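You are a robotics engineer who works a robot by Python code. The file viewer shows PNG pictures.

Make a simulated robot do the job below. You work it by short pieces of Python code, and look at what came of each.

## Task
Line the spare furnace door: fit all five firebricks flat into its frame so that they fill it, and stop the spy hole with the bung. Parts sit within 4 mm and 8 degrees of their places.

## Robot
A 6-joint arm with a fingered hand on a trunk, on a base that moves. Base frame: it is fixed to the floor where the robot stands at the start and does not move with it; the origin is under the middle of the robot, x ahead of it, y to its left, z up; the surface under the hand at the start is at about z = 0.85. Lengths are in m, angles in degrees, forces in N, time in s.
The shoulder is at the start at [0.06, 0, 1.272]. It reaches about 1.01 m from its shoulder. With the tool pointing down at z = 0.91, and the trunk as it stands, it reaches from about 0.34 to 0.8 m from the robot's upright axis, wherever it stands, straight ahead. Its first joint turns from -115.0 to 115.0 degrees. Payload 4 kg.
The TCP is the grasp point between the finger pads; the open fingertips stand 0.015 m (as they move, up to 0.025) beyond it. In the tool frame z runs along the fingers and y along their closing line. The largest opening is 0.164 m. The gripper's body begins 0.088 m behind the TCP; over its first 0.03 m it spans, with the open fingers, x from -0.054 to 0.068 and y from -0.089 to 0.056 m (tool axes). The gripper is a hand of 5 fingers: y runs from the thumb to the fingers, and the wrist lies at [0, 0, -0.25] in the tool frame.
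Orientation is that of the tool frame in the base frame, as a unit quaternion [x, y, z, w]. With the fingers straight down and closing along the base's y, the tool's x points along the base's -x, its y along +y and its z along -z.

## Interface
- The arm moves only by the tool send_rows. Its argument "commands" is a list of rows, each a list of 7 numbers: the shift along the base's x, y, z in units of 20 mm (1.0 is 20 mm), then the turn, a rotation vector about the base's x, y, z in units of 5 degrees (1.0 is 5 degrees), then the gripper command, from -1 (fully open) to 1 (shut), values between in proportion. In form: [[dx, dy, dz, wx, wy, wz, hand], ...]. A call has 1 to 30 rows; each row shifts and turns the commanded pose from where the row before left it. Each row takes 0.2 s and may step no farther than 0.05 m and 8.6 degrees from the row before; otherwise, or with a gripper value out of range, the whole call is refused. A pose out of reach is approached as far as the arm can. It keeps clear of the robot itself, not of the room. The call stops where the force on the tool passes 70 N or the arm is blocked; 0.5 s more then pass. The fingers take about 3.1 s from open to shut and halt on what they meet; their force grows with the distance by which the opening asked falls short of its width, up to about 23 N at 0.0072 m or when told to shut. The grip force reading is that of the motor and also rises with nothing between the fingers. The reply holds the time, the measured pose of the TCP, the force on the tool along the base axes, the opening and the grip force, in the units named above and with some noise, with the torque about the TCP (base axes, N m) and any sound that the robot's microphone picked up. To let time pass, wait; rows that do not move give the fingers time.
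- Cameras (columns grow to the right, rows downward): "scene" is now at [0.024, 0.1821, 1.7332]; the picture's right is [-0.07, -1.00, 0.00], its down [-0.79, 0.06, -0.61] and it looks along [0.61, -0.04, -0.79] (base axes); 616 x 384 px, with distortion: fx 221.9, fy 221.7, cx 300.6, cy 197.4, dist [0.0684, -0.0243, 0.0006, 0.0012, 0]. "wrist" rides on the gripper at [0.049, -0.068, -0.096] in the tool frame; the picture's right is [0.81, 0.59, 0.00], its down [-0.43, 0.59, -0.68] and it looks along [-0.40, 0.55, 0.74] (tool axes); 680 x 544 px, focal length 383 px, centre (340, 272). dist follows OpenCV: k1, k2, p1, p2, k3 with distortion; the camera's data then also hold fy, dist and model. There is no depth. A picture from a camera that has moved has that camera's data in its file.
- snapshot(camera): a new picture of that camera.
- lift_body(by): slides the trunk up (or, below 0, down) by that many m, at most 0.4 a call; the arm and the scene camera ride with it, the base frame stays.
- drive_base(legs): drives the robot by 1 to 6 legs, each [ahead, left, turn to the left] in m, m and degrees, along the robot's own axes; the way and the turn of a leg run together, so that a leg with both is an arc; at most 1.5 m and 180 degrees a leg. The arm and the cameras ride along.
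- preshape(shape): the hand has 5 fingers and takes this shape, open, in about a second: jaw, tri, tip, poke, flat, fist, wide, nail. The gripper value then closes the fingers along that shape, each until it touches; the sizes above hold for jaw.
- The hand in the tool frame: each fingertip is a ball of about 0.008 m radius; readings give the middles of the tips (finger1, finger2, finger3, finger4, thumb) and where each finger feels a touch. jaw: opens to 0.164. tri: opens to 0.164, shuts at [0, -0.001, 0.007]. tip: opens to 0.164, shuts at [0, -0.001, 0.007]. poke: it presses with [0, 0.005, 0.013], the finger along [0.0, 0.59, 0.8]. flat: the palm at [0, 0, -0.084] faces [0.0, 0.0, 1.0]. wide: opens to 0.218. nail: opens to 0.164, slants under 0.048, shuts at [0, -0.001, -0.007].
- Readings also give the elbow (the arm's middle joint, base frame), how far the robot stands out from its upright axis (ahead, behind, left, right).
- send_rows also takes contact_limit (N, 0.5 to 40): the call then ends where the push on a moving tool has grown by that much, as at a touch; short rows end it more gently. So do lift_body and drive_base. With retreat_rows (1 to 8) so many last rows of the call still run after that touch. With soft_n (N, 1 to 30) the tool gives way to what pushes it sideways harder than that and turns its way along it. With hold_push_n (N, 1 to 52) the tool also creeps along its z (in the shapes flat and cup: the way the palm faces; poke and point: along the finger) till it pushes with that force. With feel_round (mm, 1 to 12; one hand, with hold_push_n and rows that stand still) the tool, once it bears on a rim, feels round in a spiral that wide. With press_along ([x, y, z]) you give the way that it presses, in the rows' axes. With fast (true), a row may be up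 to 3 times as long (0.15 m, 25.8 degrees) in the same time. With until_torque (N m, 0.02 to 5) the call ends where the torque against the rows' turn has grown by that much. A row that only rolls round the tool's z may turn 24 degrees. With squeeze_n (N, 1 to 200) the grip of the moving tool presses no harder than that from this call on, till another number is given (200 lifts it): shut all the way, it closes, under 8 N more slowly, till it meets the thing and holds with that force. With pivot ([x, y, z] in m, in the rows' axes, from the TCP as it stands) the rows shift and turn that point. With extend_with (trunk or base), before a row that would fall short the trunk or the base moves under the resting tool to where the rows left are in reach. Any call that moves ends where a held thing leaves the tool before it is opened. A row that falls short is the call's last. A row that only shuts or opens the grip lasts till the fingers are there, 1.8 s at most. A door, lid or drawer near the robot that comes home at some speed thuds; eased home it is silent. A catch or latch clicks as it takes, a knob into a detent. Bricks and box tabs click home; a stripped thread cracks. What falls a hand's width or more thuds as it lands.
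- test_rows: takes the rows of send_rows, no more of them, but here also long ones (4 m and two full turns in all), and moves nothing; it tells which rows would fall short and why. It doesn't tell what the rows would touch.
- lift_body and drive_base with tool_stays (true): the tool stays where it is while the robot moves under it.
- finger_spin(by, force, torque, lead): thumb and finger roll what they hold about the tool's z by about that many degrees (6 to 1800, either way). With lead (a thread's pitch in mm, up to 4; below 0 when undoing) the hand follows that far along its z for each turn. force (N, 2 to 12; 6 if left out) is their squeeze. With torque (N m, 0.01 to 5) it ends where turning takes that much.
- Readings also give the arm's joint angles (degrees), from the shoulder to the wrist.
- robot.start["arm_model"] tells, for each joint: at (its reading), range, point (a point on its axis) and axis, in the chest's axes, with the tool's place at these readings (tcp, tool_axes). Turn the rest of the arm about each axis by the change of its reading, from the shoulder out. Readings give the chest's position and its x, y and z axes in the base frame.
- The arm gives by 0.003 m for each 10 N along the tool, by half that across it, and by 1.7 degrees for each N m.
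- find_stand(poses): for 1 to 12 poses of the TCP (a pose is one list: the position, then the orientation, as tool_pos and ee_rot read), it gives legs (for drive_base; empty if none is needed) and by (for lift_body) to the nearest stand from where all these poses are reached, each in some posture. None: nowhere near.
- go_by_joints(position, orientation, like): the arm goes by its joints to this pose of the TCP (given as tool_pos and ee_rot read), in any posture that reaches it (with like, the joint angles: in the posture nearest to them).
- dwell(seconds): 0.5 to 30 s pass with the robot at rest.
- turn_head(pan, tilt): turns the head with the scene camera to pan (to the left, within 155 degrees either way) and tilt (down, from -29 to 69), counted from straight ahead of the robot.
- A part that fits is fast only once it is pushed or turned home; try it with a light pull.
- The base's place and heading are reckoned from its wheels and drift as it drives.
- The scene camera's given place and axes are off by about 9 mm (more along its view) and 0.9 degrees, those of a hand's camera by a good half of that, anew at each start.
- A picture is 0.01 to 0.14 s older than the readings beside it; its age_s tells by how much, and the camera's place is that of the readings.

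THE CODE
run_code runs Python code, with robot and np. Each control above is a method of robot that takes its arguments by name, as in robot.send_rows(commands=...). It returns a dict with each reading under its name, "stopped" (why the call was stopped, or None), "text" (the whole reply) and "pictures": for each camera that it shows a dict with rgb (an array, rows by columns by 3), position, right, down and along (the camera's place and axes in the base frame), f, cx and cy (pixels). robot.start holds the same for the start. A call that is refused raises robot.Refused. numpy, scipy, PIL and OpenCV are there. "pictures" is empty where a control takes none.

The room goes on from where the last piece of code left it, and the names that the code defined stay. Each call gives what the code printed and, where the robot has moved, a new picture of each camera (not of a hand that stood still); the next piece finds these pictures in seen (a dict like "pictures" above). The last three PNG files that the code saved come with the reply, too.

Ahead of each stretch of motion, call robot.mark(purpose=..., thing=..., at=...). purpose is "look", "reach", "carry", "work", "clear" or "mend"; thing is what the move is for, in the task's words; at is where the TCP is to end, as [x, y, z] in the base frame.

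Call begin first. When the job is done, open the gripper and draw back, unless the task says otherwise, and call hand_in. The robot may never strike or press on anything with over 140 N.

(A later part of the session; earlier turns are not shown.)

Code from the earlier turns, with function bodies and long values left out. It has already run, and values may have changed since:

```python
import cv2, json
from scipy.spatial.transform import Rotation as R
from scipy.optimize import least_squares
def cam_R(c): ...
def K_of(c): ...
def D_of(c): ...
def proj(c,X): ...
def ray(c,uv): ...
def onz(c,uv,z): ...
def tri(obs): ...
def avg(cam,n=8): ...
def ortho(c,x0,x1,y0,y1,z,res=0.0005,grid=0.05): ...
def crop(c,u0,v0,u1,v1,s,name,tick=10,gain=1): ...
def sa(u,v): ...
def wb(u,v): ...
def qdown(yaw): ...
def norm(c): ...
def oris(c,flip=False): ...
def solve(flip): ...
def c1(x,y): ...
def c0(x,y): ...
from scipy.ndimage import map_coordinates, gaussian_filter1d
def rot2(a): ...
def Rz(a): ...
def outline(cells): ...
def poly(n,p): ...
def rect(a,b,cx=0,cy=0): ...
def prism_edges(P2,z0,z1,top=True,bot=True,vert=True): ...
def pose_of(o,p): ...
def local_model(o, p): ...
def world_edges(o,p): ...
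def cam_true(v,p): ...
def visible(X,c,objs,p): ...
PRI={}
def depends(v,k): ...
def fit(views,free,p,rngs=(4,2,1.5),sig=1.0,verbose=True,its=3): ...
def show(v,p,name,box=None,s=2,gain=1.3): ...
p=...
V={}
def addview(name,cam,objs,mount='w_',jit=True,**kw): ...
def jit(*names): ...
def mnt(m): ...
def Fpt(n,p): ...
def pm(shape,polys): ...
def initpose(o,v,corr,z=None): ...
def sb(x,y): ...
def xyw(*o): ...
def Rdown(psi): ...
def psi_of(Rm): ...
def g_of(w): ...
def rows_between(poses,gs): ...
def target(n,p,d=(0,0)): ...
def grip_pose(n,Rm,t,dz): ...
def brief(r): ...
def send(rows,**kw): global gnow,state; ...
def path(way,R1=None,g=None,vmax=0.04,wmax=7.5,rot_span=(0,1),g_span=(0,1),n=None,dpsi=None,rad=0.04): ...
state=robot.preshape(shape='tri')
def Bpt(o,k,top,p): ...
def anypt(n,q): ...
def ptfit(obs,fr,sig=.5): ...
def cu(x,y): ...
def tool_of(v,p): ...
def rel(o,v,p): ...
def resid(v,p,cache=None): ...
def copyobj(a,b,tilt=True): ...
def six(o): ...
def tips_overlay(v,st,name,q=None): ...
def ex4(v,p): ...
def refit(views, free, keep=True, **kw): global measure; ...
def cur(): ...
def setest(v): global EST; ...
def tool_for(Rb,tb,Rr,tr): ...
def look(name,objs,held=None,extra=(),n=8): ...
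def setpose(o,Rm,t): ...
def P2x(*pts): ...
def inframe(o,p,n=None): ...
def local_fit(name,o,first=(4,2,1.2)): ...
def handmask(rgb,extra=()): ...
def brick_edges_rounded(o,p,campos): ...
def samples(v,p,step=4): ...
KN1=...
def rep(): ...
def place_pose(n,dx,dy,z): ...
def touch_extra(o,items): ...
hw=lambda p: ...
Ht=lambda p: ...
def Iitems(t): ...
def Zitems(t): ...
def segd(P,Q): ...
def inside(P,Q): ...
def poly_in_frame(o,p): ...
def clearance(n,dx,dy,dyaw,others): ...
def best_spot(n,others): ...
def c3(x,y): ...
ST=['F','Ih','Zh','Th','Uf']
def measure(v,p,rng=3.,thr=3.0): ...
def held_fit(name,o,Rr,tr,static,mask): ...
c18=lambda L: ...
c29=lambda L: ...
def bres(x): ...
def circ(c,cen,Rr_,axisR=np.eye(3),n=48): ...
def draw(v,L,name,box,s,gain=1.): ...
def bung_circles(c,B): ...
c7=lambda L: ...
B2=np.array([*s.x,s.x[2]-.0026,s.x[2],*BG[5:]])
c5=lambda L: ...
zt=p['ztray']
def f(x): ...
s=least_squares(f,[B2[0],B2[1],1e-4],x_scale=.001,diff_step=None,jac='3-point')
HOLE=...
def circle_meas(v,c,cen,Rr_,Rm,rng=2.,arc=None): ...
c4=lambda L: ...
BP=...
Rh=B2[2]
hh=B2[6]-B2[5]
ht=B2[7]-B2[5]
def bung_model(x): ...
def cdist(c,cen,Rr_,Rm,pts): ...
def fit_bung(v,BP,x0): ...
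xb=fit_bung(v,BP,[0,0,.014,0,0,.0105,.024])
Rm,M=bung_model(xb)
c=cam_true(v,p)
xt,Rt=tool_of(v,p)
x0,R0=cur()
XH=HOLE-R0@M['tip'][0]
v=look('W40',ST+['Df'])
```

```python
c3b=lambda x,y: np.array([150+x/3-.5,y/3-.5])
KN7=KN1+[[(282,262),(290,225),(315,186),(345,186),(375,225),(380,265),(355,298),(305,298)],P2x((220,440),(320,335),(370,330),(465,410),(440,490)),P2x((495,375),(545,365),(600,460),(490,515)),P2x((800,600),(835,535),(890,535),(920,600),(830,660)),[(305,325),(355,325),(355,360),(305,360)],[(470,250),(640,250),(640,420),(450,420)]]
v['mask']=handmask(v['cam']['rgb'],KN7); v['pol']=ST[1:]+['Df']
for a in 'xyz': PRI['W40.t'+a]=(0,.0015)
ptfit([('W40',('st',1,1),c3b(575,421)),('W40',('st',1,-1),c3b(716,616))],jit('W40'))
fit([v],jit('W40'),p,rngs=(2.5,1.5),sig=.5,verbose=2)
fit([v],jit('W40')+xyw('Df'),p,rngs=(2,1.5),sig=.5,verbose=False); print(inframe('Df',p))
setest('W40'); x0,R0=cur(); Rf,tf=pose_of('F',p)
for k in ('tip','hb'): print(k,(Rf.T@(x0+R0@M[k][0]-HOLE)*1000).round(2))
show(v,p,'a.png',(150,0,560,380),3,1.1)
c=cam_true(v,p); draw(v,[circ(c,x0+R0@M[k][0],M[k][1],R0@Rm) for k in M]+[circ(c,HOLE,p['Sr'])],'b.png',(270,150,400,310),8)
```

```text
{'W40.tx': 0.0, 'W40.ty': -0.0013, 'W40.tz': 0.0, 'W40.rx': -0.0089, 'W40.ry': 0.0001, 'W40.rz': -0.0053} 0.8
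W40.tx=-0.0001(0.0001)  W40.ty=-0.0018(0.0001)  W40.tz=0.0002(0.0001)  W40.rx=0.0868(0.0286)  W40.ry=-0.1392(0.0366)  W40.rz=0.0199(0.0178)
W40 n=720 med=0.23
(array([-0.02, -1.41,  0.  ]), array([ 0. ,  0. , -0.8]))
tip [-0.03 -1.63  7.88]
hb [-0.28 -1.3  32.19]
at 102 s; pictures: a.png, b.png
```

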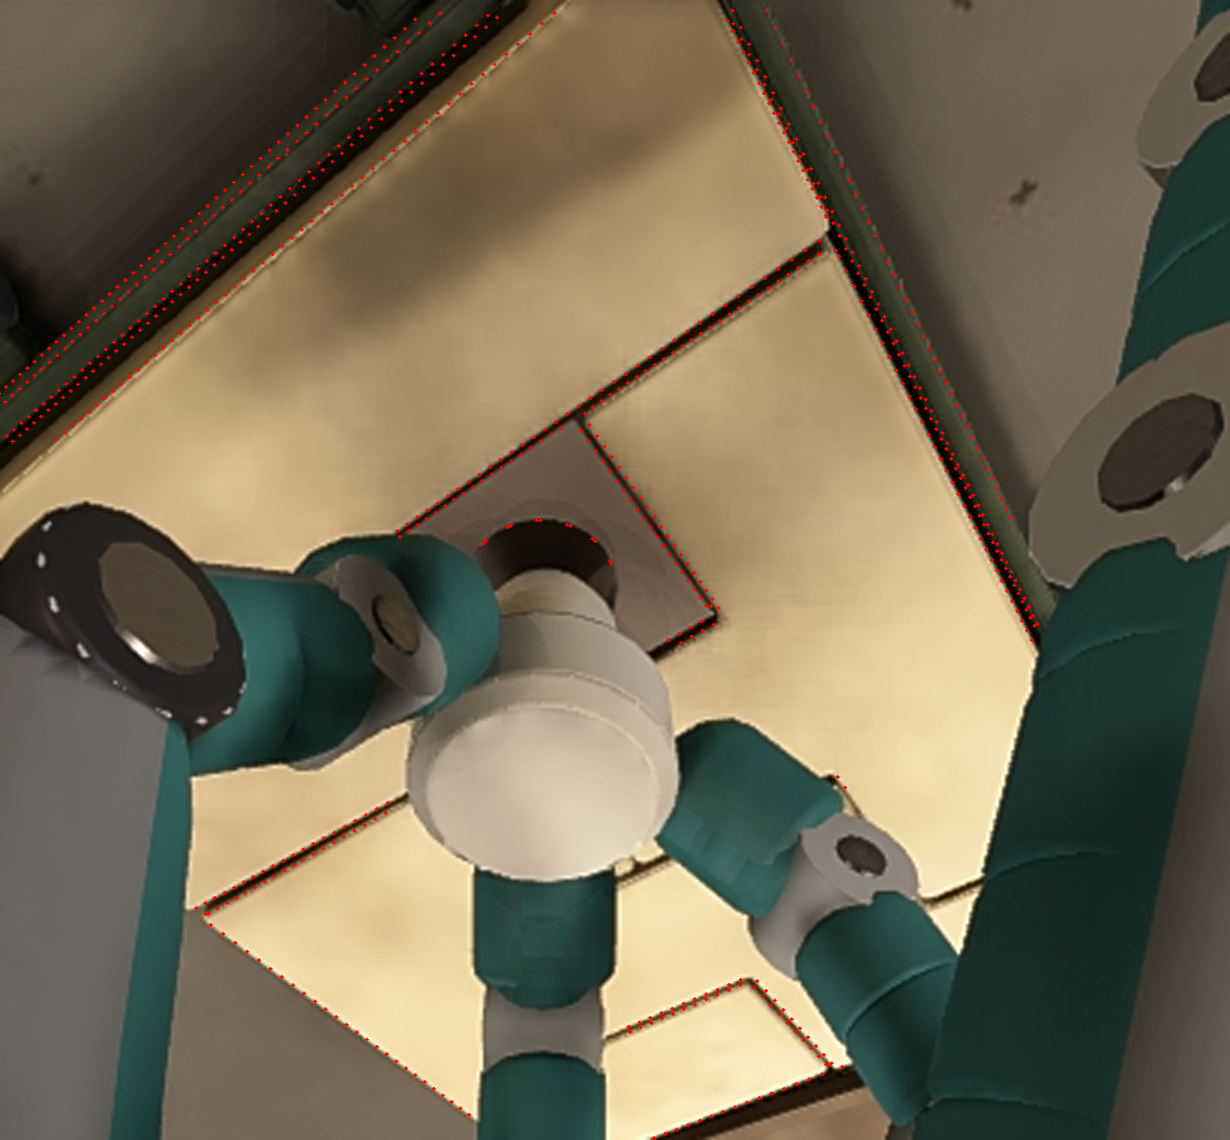

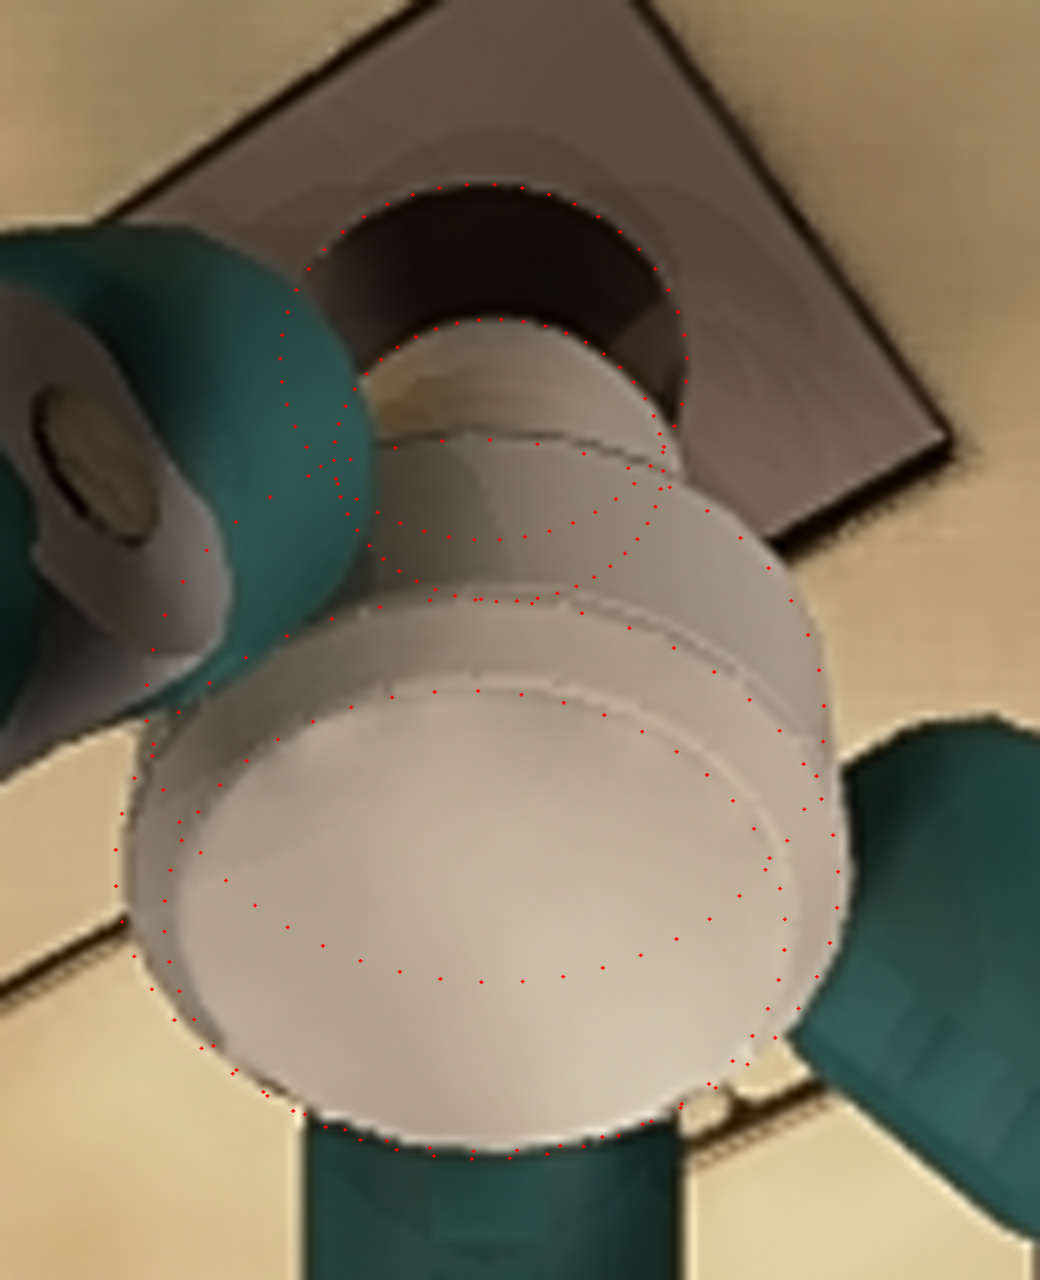

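```python
d=Rf@[0.0001,0.0013,0]
poses=[(x0,R0)]+[(x0+d+[0,0,-z/1000],R0) for z in (4,9,15,21,27,31,34)]
r=send(rows_between(poses,[1.]*7),contact_limit=4.0)
v=look('W41',ST+['Df'],None,KN7); v['pol']=ST[1:]+['Df']
for a in 'xyz': PRI['W41.t'+a]=(0,.0015); p['W41.t'+a]=p['W40.t'+a]
fit([v],jit('W41'),p,rngs=(5,3,1.5),sig=.5,verbose=2); setest('W41'); x0,R0=cur()
for k in ('tip','hb'): print(k,(Rf.T@(x0+R0@M[k][0]-HOLE)*1000).round(2))
show(v,p,'a.png',(150,0,560,380),3,1.1)
```

```text
stopped=stopped in row 7: the force on the tool changed by as much as was asked; the commanded pose now lies on the row's line, as far along as the tool got clock=104.3 tool_pos=[0.6878, 0.4963, 0.9158] ft_force=[-0.7, 0.2, 0.0] ft_torque=[-0.01, 0.0, 0.0] grip_width=0.0302 grasp_force=16.1 psi=-162.87 tilt [ 0.24 -0.08]
    fingertips: [[0.1001, -0.0331, 0.0003], [0.0127, 0.0167, 0.0059], [-0.012, 0.0176, 0.0059], [-0.091, -0.0303, 0.0045], [0.0005, -0.0227, 0.0069]]
    touch: [-, [0.0112, 0.014, 0.0079], [-0.0092, 0.0127, 0.0061], -, [0.0021, -0.0172, 0.0058]]
    joint angles: [-23.7, 59.6, 0.0, 73.7, -0.4, 46.5, 111.4]
    joints allow a turn about the tool's z of: [60.0, -280.0]
    stopped in row 7: the force on the tool changed by as much as was asked; the commanded pose now lies on the row's line, as far along as the tool got
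W41.tx=0.0008(0.0001)  W41.ty=-0.0024(0.0001)  W41.tz=-0.0003(0.0001)  W41.rx=-0.0254(0.0251)  W41.ry=-0.0517(0.0318)  W41.rz=0.0650(0.0150)
W41 n=771 med=0.27
tip [  0.23   0.23 -21.88]
hb [0.   0.61 2.43]
at 104 s; pictures: scene, wrist, a.png
```

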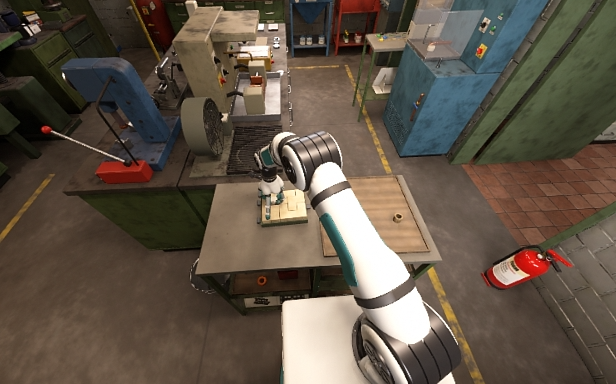

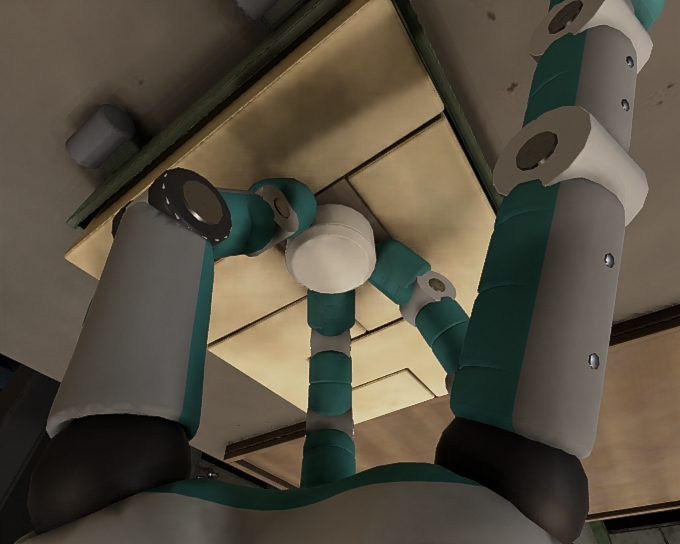

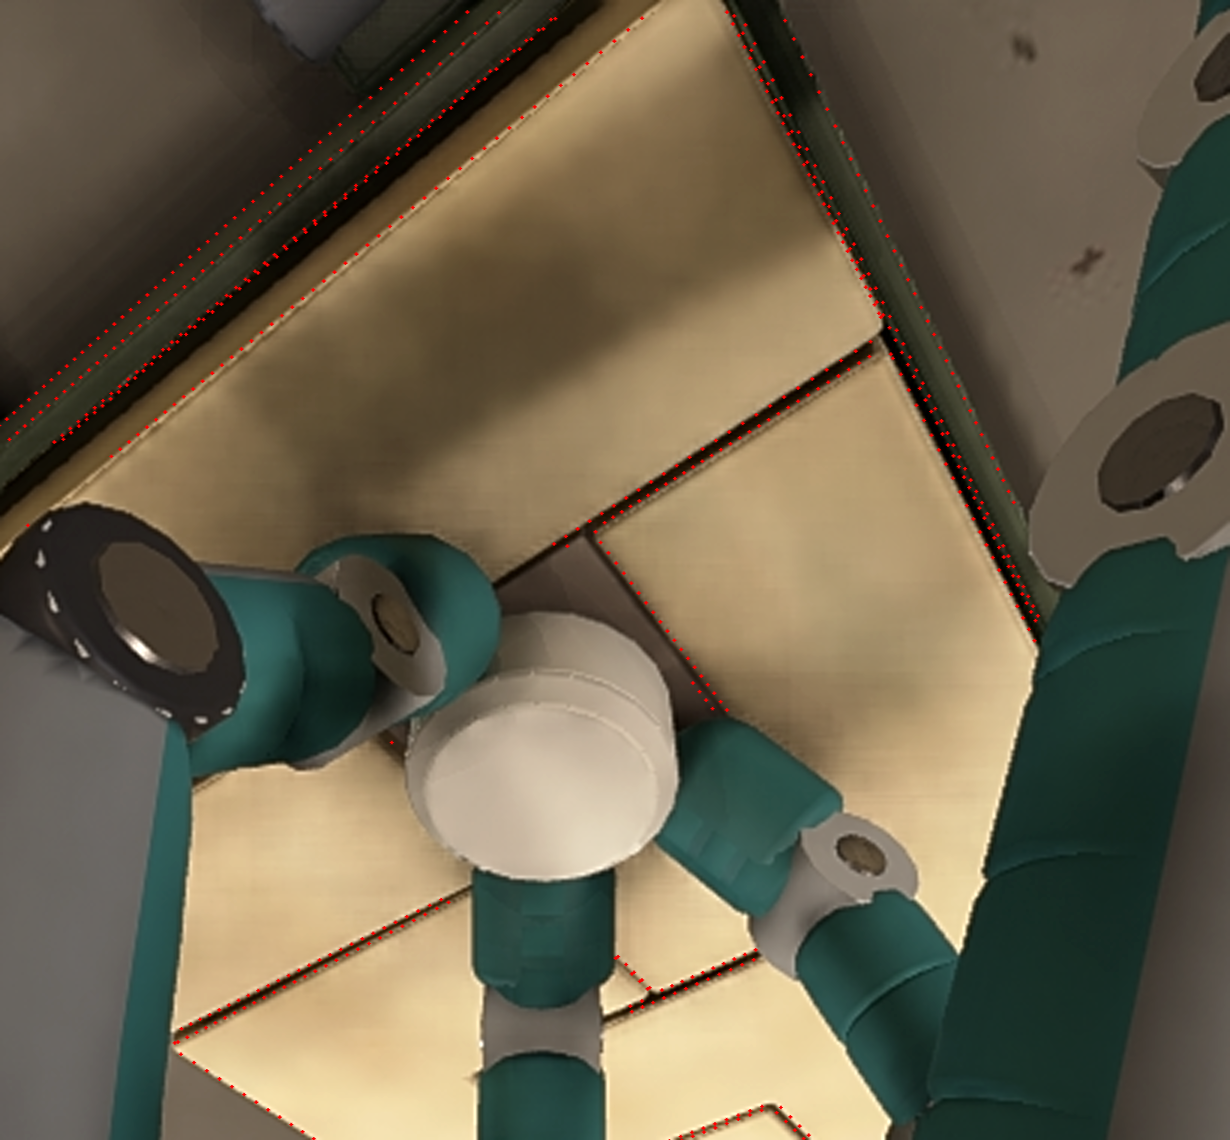

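```python
robot.mark(purpose="clear", thing="bung", at=[float(q) for q in x0+[0,0,.1]])
r=send([[0,0,0.06,0,0,0,g_of(0.040)],[0,0,0,0,0,0,g_of(0.056)]])
v=look('W42',ST+['Df'],None,[[(282,262),(290,225),(315,190),(345,190),(375,225),(380,265),(355,298),(305,298)],[(470,100),(680,100),(680,420),(450,420)],P2x((100,400),(200,270),(330,290),(400,400),(350,470))]); v['pol']=ST[1:]+['Df']
for a in 'xyz': PRI['W42.t'+a]=(0,.0015); p['W42.t'+a]=p['W40.t'+a]
fit([v],jit('W42'),p,rngs=(5,3,1.5),sig=.5,verbose=2); setest('W42'); c=cam_true(v,p)
show(v,p,'a.png',(150,0,560,380),3,1.1)
draw(v,[circ(c,HOLE+[0,0,z],r_) for r_,z in ((Rh,0),(Rh,hh),(B2[3],ht))],'b.png',(270,150,400,310),8)
```

```text
stopped=None clock=106.0 tool_pos=[0.6873, 0.4949, 0.917] ft_force=[0.0, -0.5, 0.7] ft_torque=[0.02, 0.01, 0.01] grip_width=0.0567 grasp_force=0.0 psi=-162.87 tilt [ 0.24 -0.08]
    fingertips: [[0.108, -0.0342, -0.0069], [0.0212, 0.0287, 0.006], [-0.0211, 0.0287, 0.0056], [-0.1085, -0.0347, -0.0068], [0.0004, -0.0354, 0.006]]
    joint angles: [-23.7, 59.5, 0.0, 73.8, -0.3, 46.6, 111.3]
    joints allow a turn about the tool's z of: [60.0, -280.0]
W42.tx=0.0000(0.0001)  W42.ty=-0.0003(0.0001)  W42.tz=-0.0004(0.0001)  W42.rx=-0.0094(0.0247)  W42.ry=-0.1351(0.0352)  W42.rz=0.0752(0.0192)
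W42 n=720 med=0.26
at 106 s; pictures: scene, wrist, a.png, b.png
```

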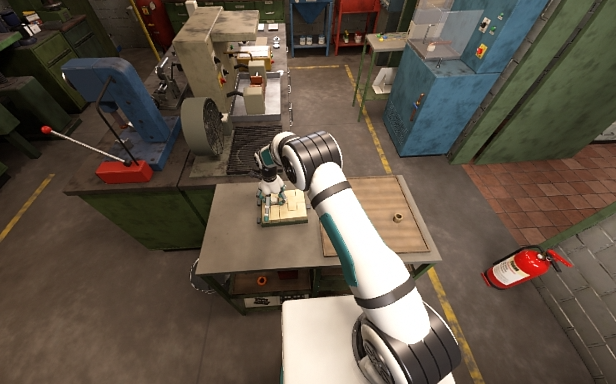

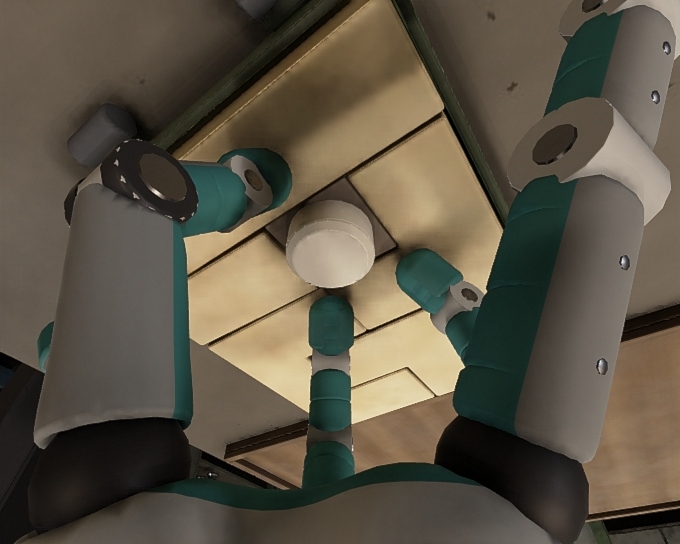

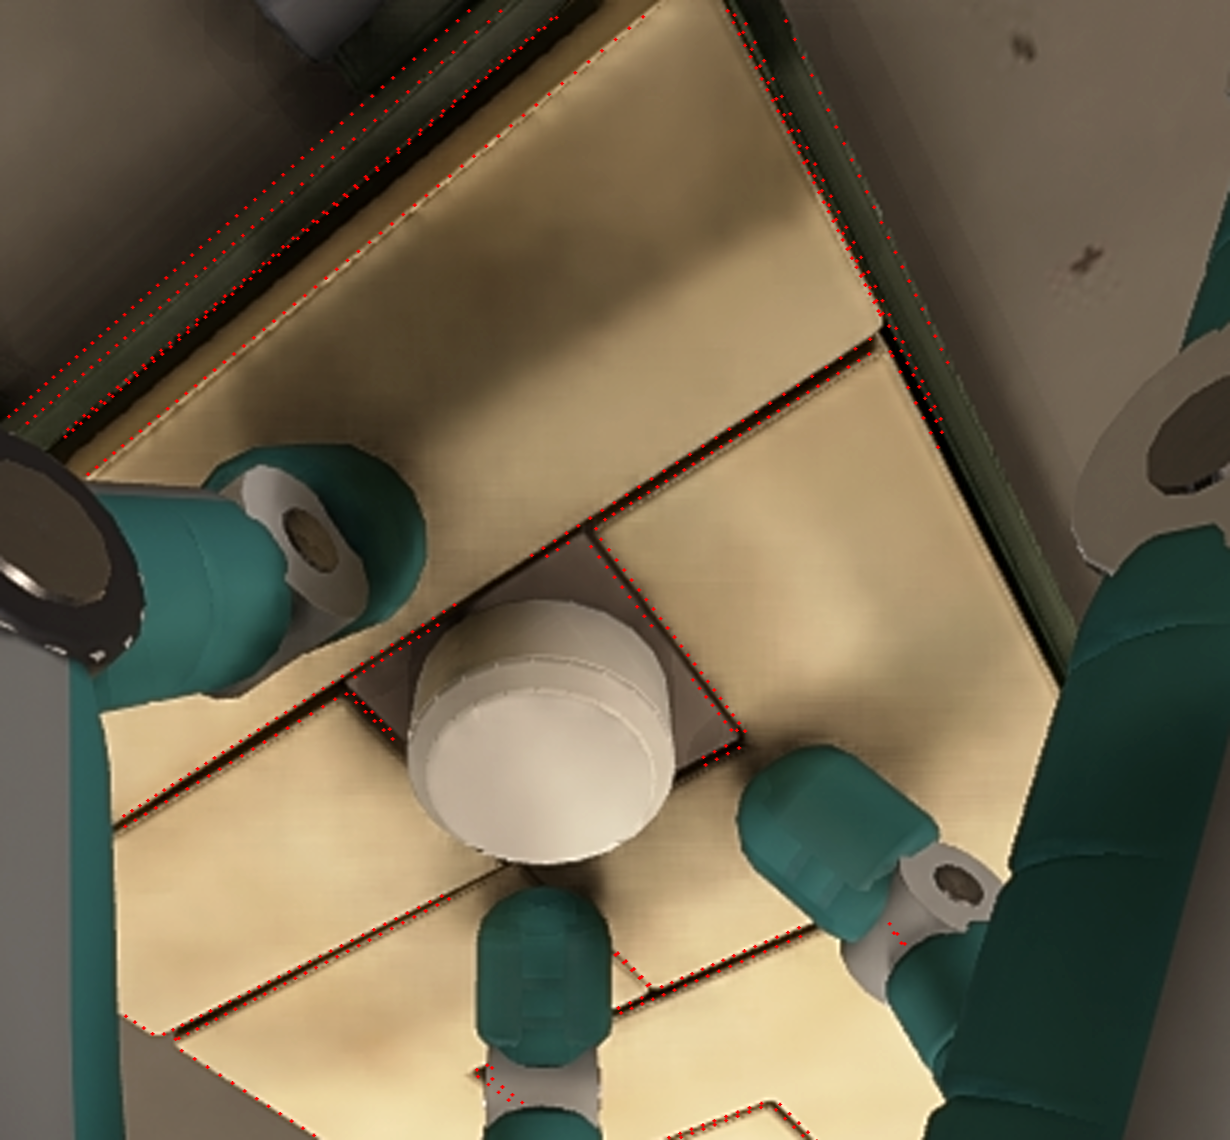

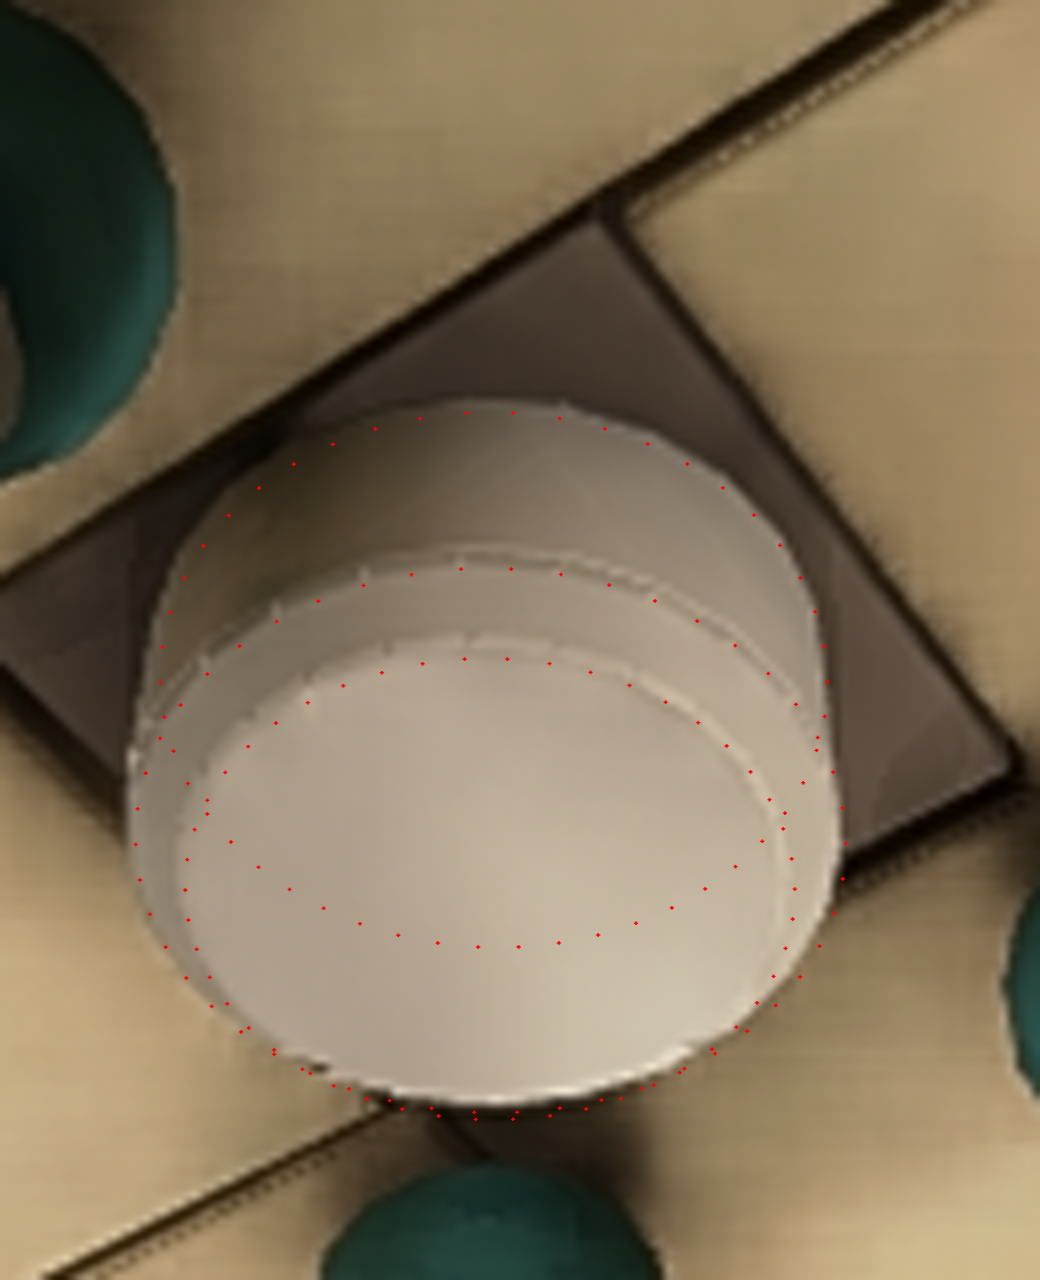

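```python
x0,R0=cur(); XE=x0+[-0.02,-0.04,0.17]
robot.mark(purpose="clear", thing="bung", at=[float(q) for q in XE])
r=send(path([x0+[0,0,0.06],XE],R0,g=-1.0,g_span=(.25,1),vmax=0.025,rad=0.03)+[[0,0,0,0,0,0,-1.]])
v=look('W43',ST+['Df'],n=10); v['pol']=ST[1:]+['Df']; c=cam_true(v,p)
U=np.vstack([circ(c,HOLE+[0,0,z],Rh+.002) for z in (0,ht)]); v['mask']=handmask(v['cam']['rgb'],[cv2.convexHull(U.astype(np.float32)).reshape(-1,2).tolist()])
for a in 'xyz': PRI['W43.t'+a]=(0,.0015)
fit([v],jit('W43'),p,rngs=(3,2,1.2),sig=.5,verbose=False)
fit([v],jit('W43')+xyw(*ST[1:],'Df'),p,rngs=(1.2,),sig=.5,verbose=False)
for o in ST[1:]+['Df']: print(o,inframe(o,p))
show(v,p,'a.png',(150,0,560,300),3,1.1)
SF=avg('scene'); crop(SF,240,165,420,265,7,'b.png',tick=20);
```

```text
stopped=None clock=108.7 tool_pos=[0.6667, 0.4556, 1.0878] ft_force=[0.6, 0.3, 0.5] ft_torque=[-0.01, -0.02, 0.04] grip_width=0.1179 grasp_force=0.1 psi=-162.87 tilt [ 0.24 -0.08]
    fingertips: [[0.1101, -0.0362, -0.0075], [0.0404, 0.055, 0.0069], [-0.0399, 0.0556, 0.0068], [-0.1128, -0.0367, -0.0109], [-0.0003, -0.0702, 0.0069]]
    joint angles: [-21.8, 37.3, 0.0, 86.1, -0.3, 56.4, 109.3]
    joints allow a turn about the tool's z of: [60.0, -280.0]
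Ih (array([-0.01, -1.92, -0.  ]), array([0. , 0. , 0.2]))
Zh (array([ 0.14, -1.74,  0.  ]), array([ 0.  ,  0.  , -0.13]))
Th (array([-0.72, -1.27,  0.01]), array([ 0.  ,  0.  , -0.11]))
Uf (array([ 0.11, -1.52,  0.  ]), array([0.  , 0.  , 0.25]))
Df (array([-0.57, -1.65,  0.  ]), array([ 0.  ,  0.  , -0.59]))
at 109 s; pictures: scene, wrist, a.png, b.png
```

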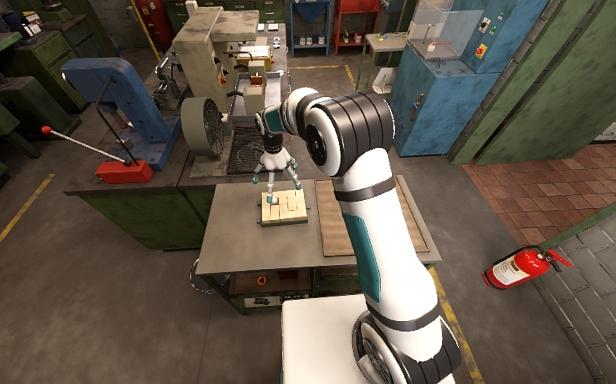

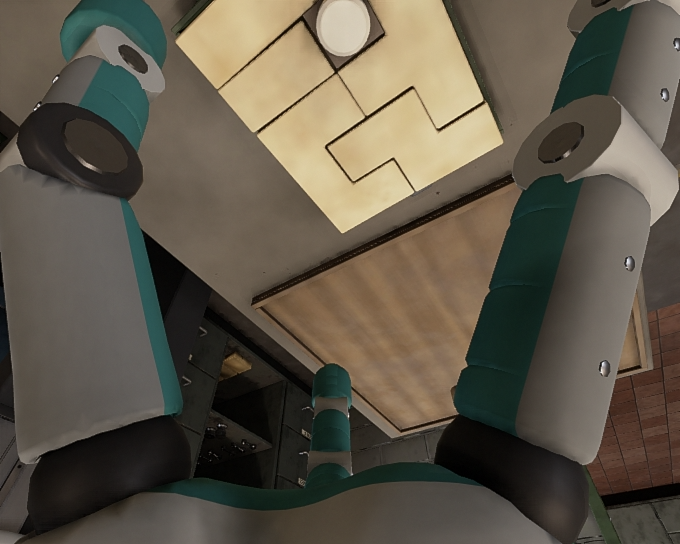

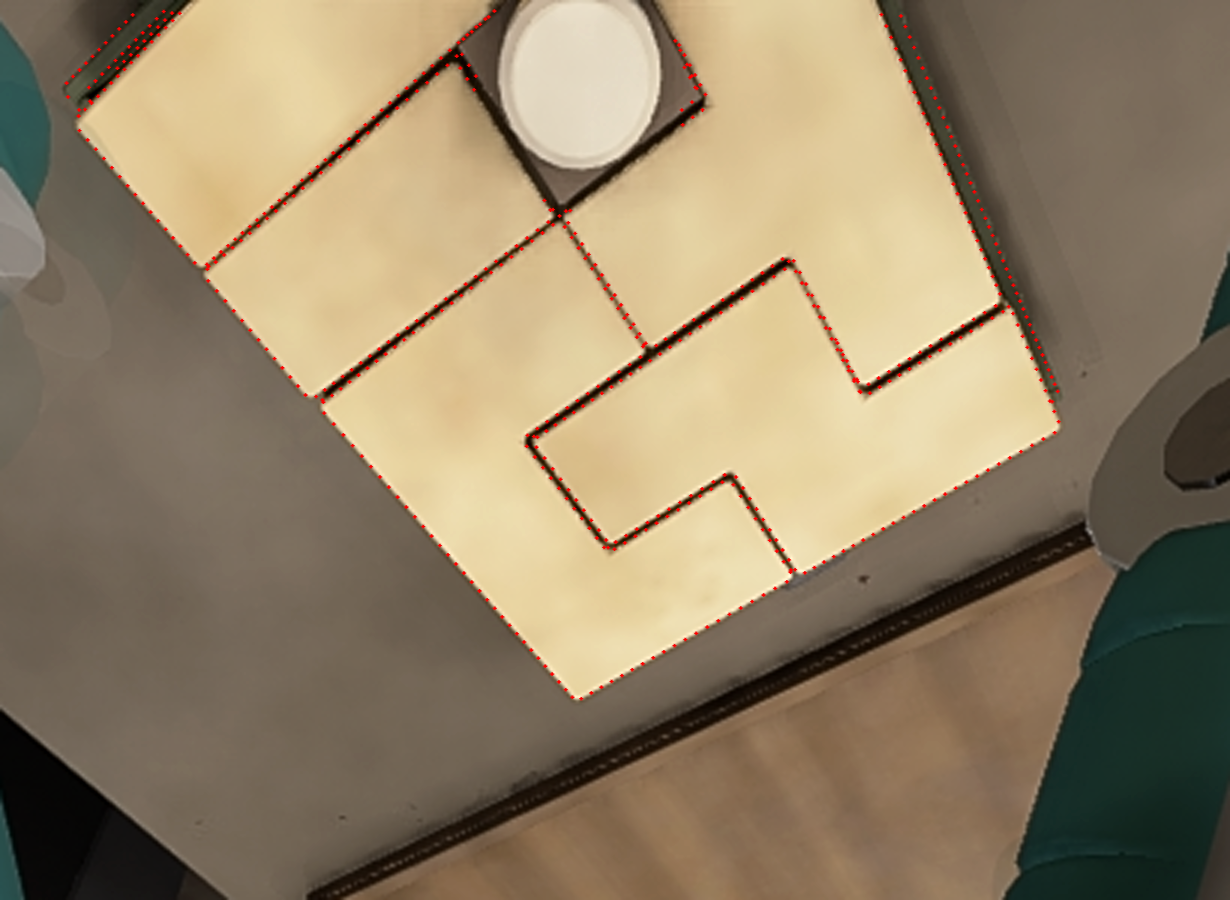

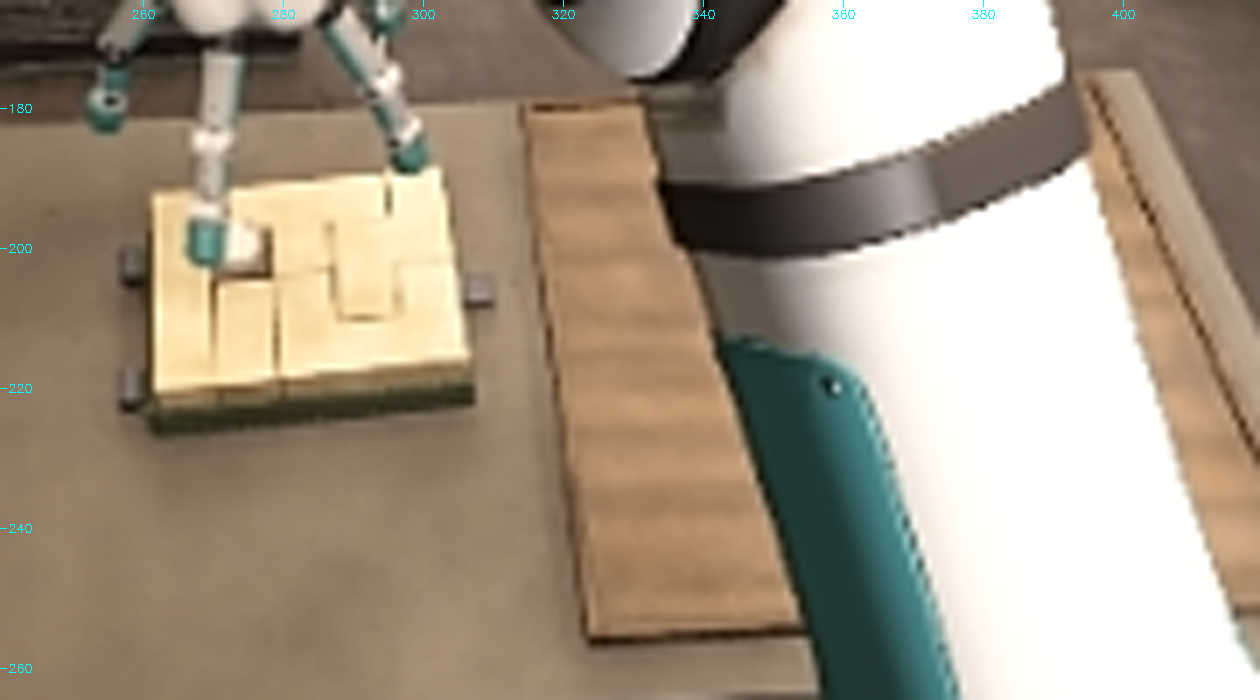

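Request:
hand_in()

```text
Handed in.
```

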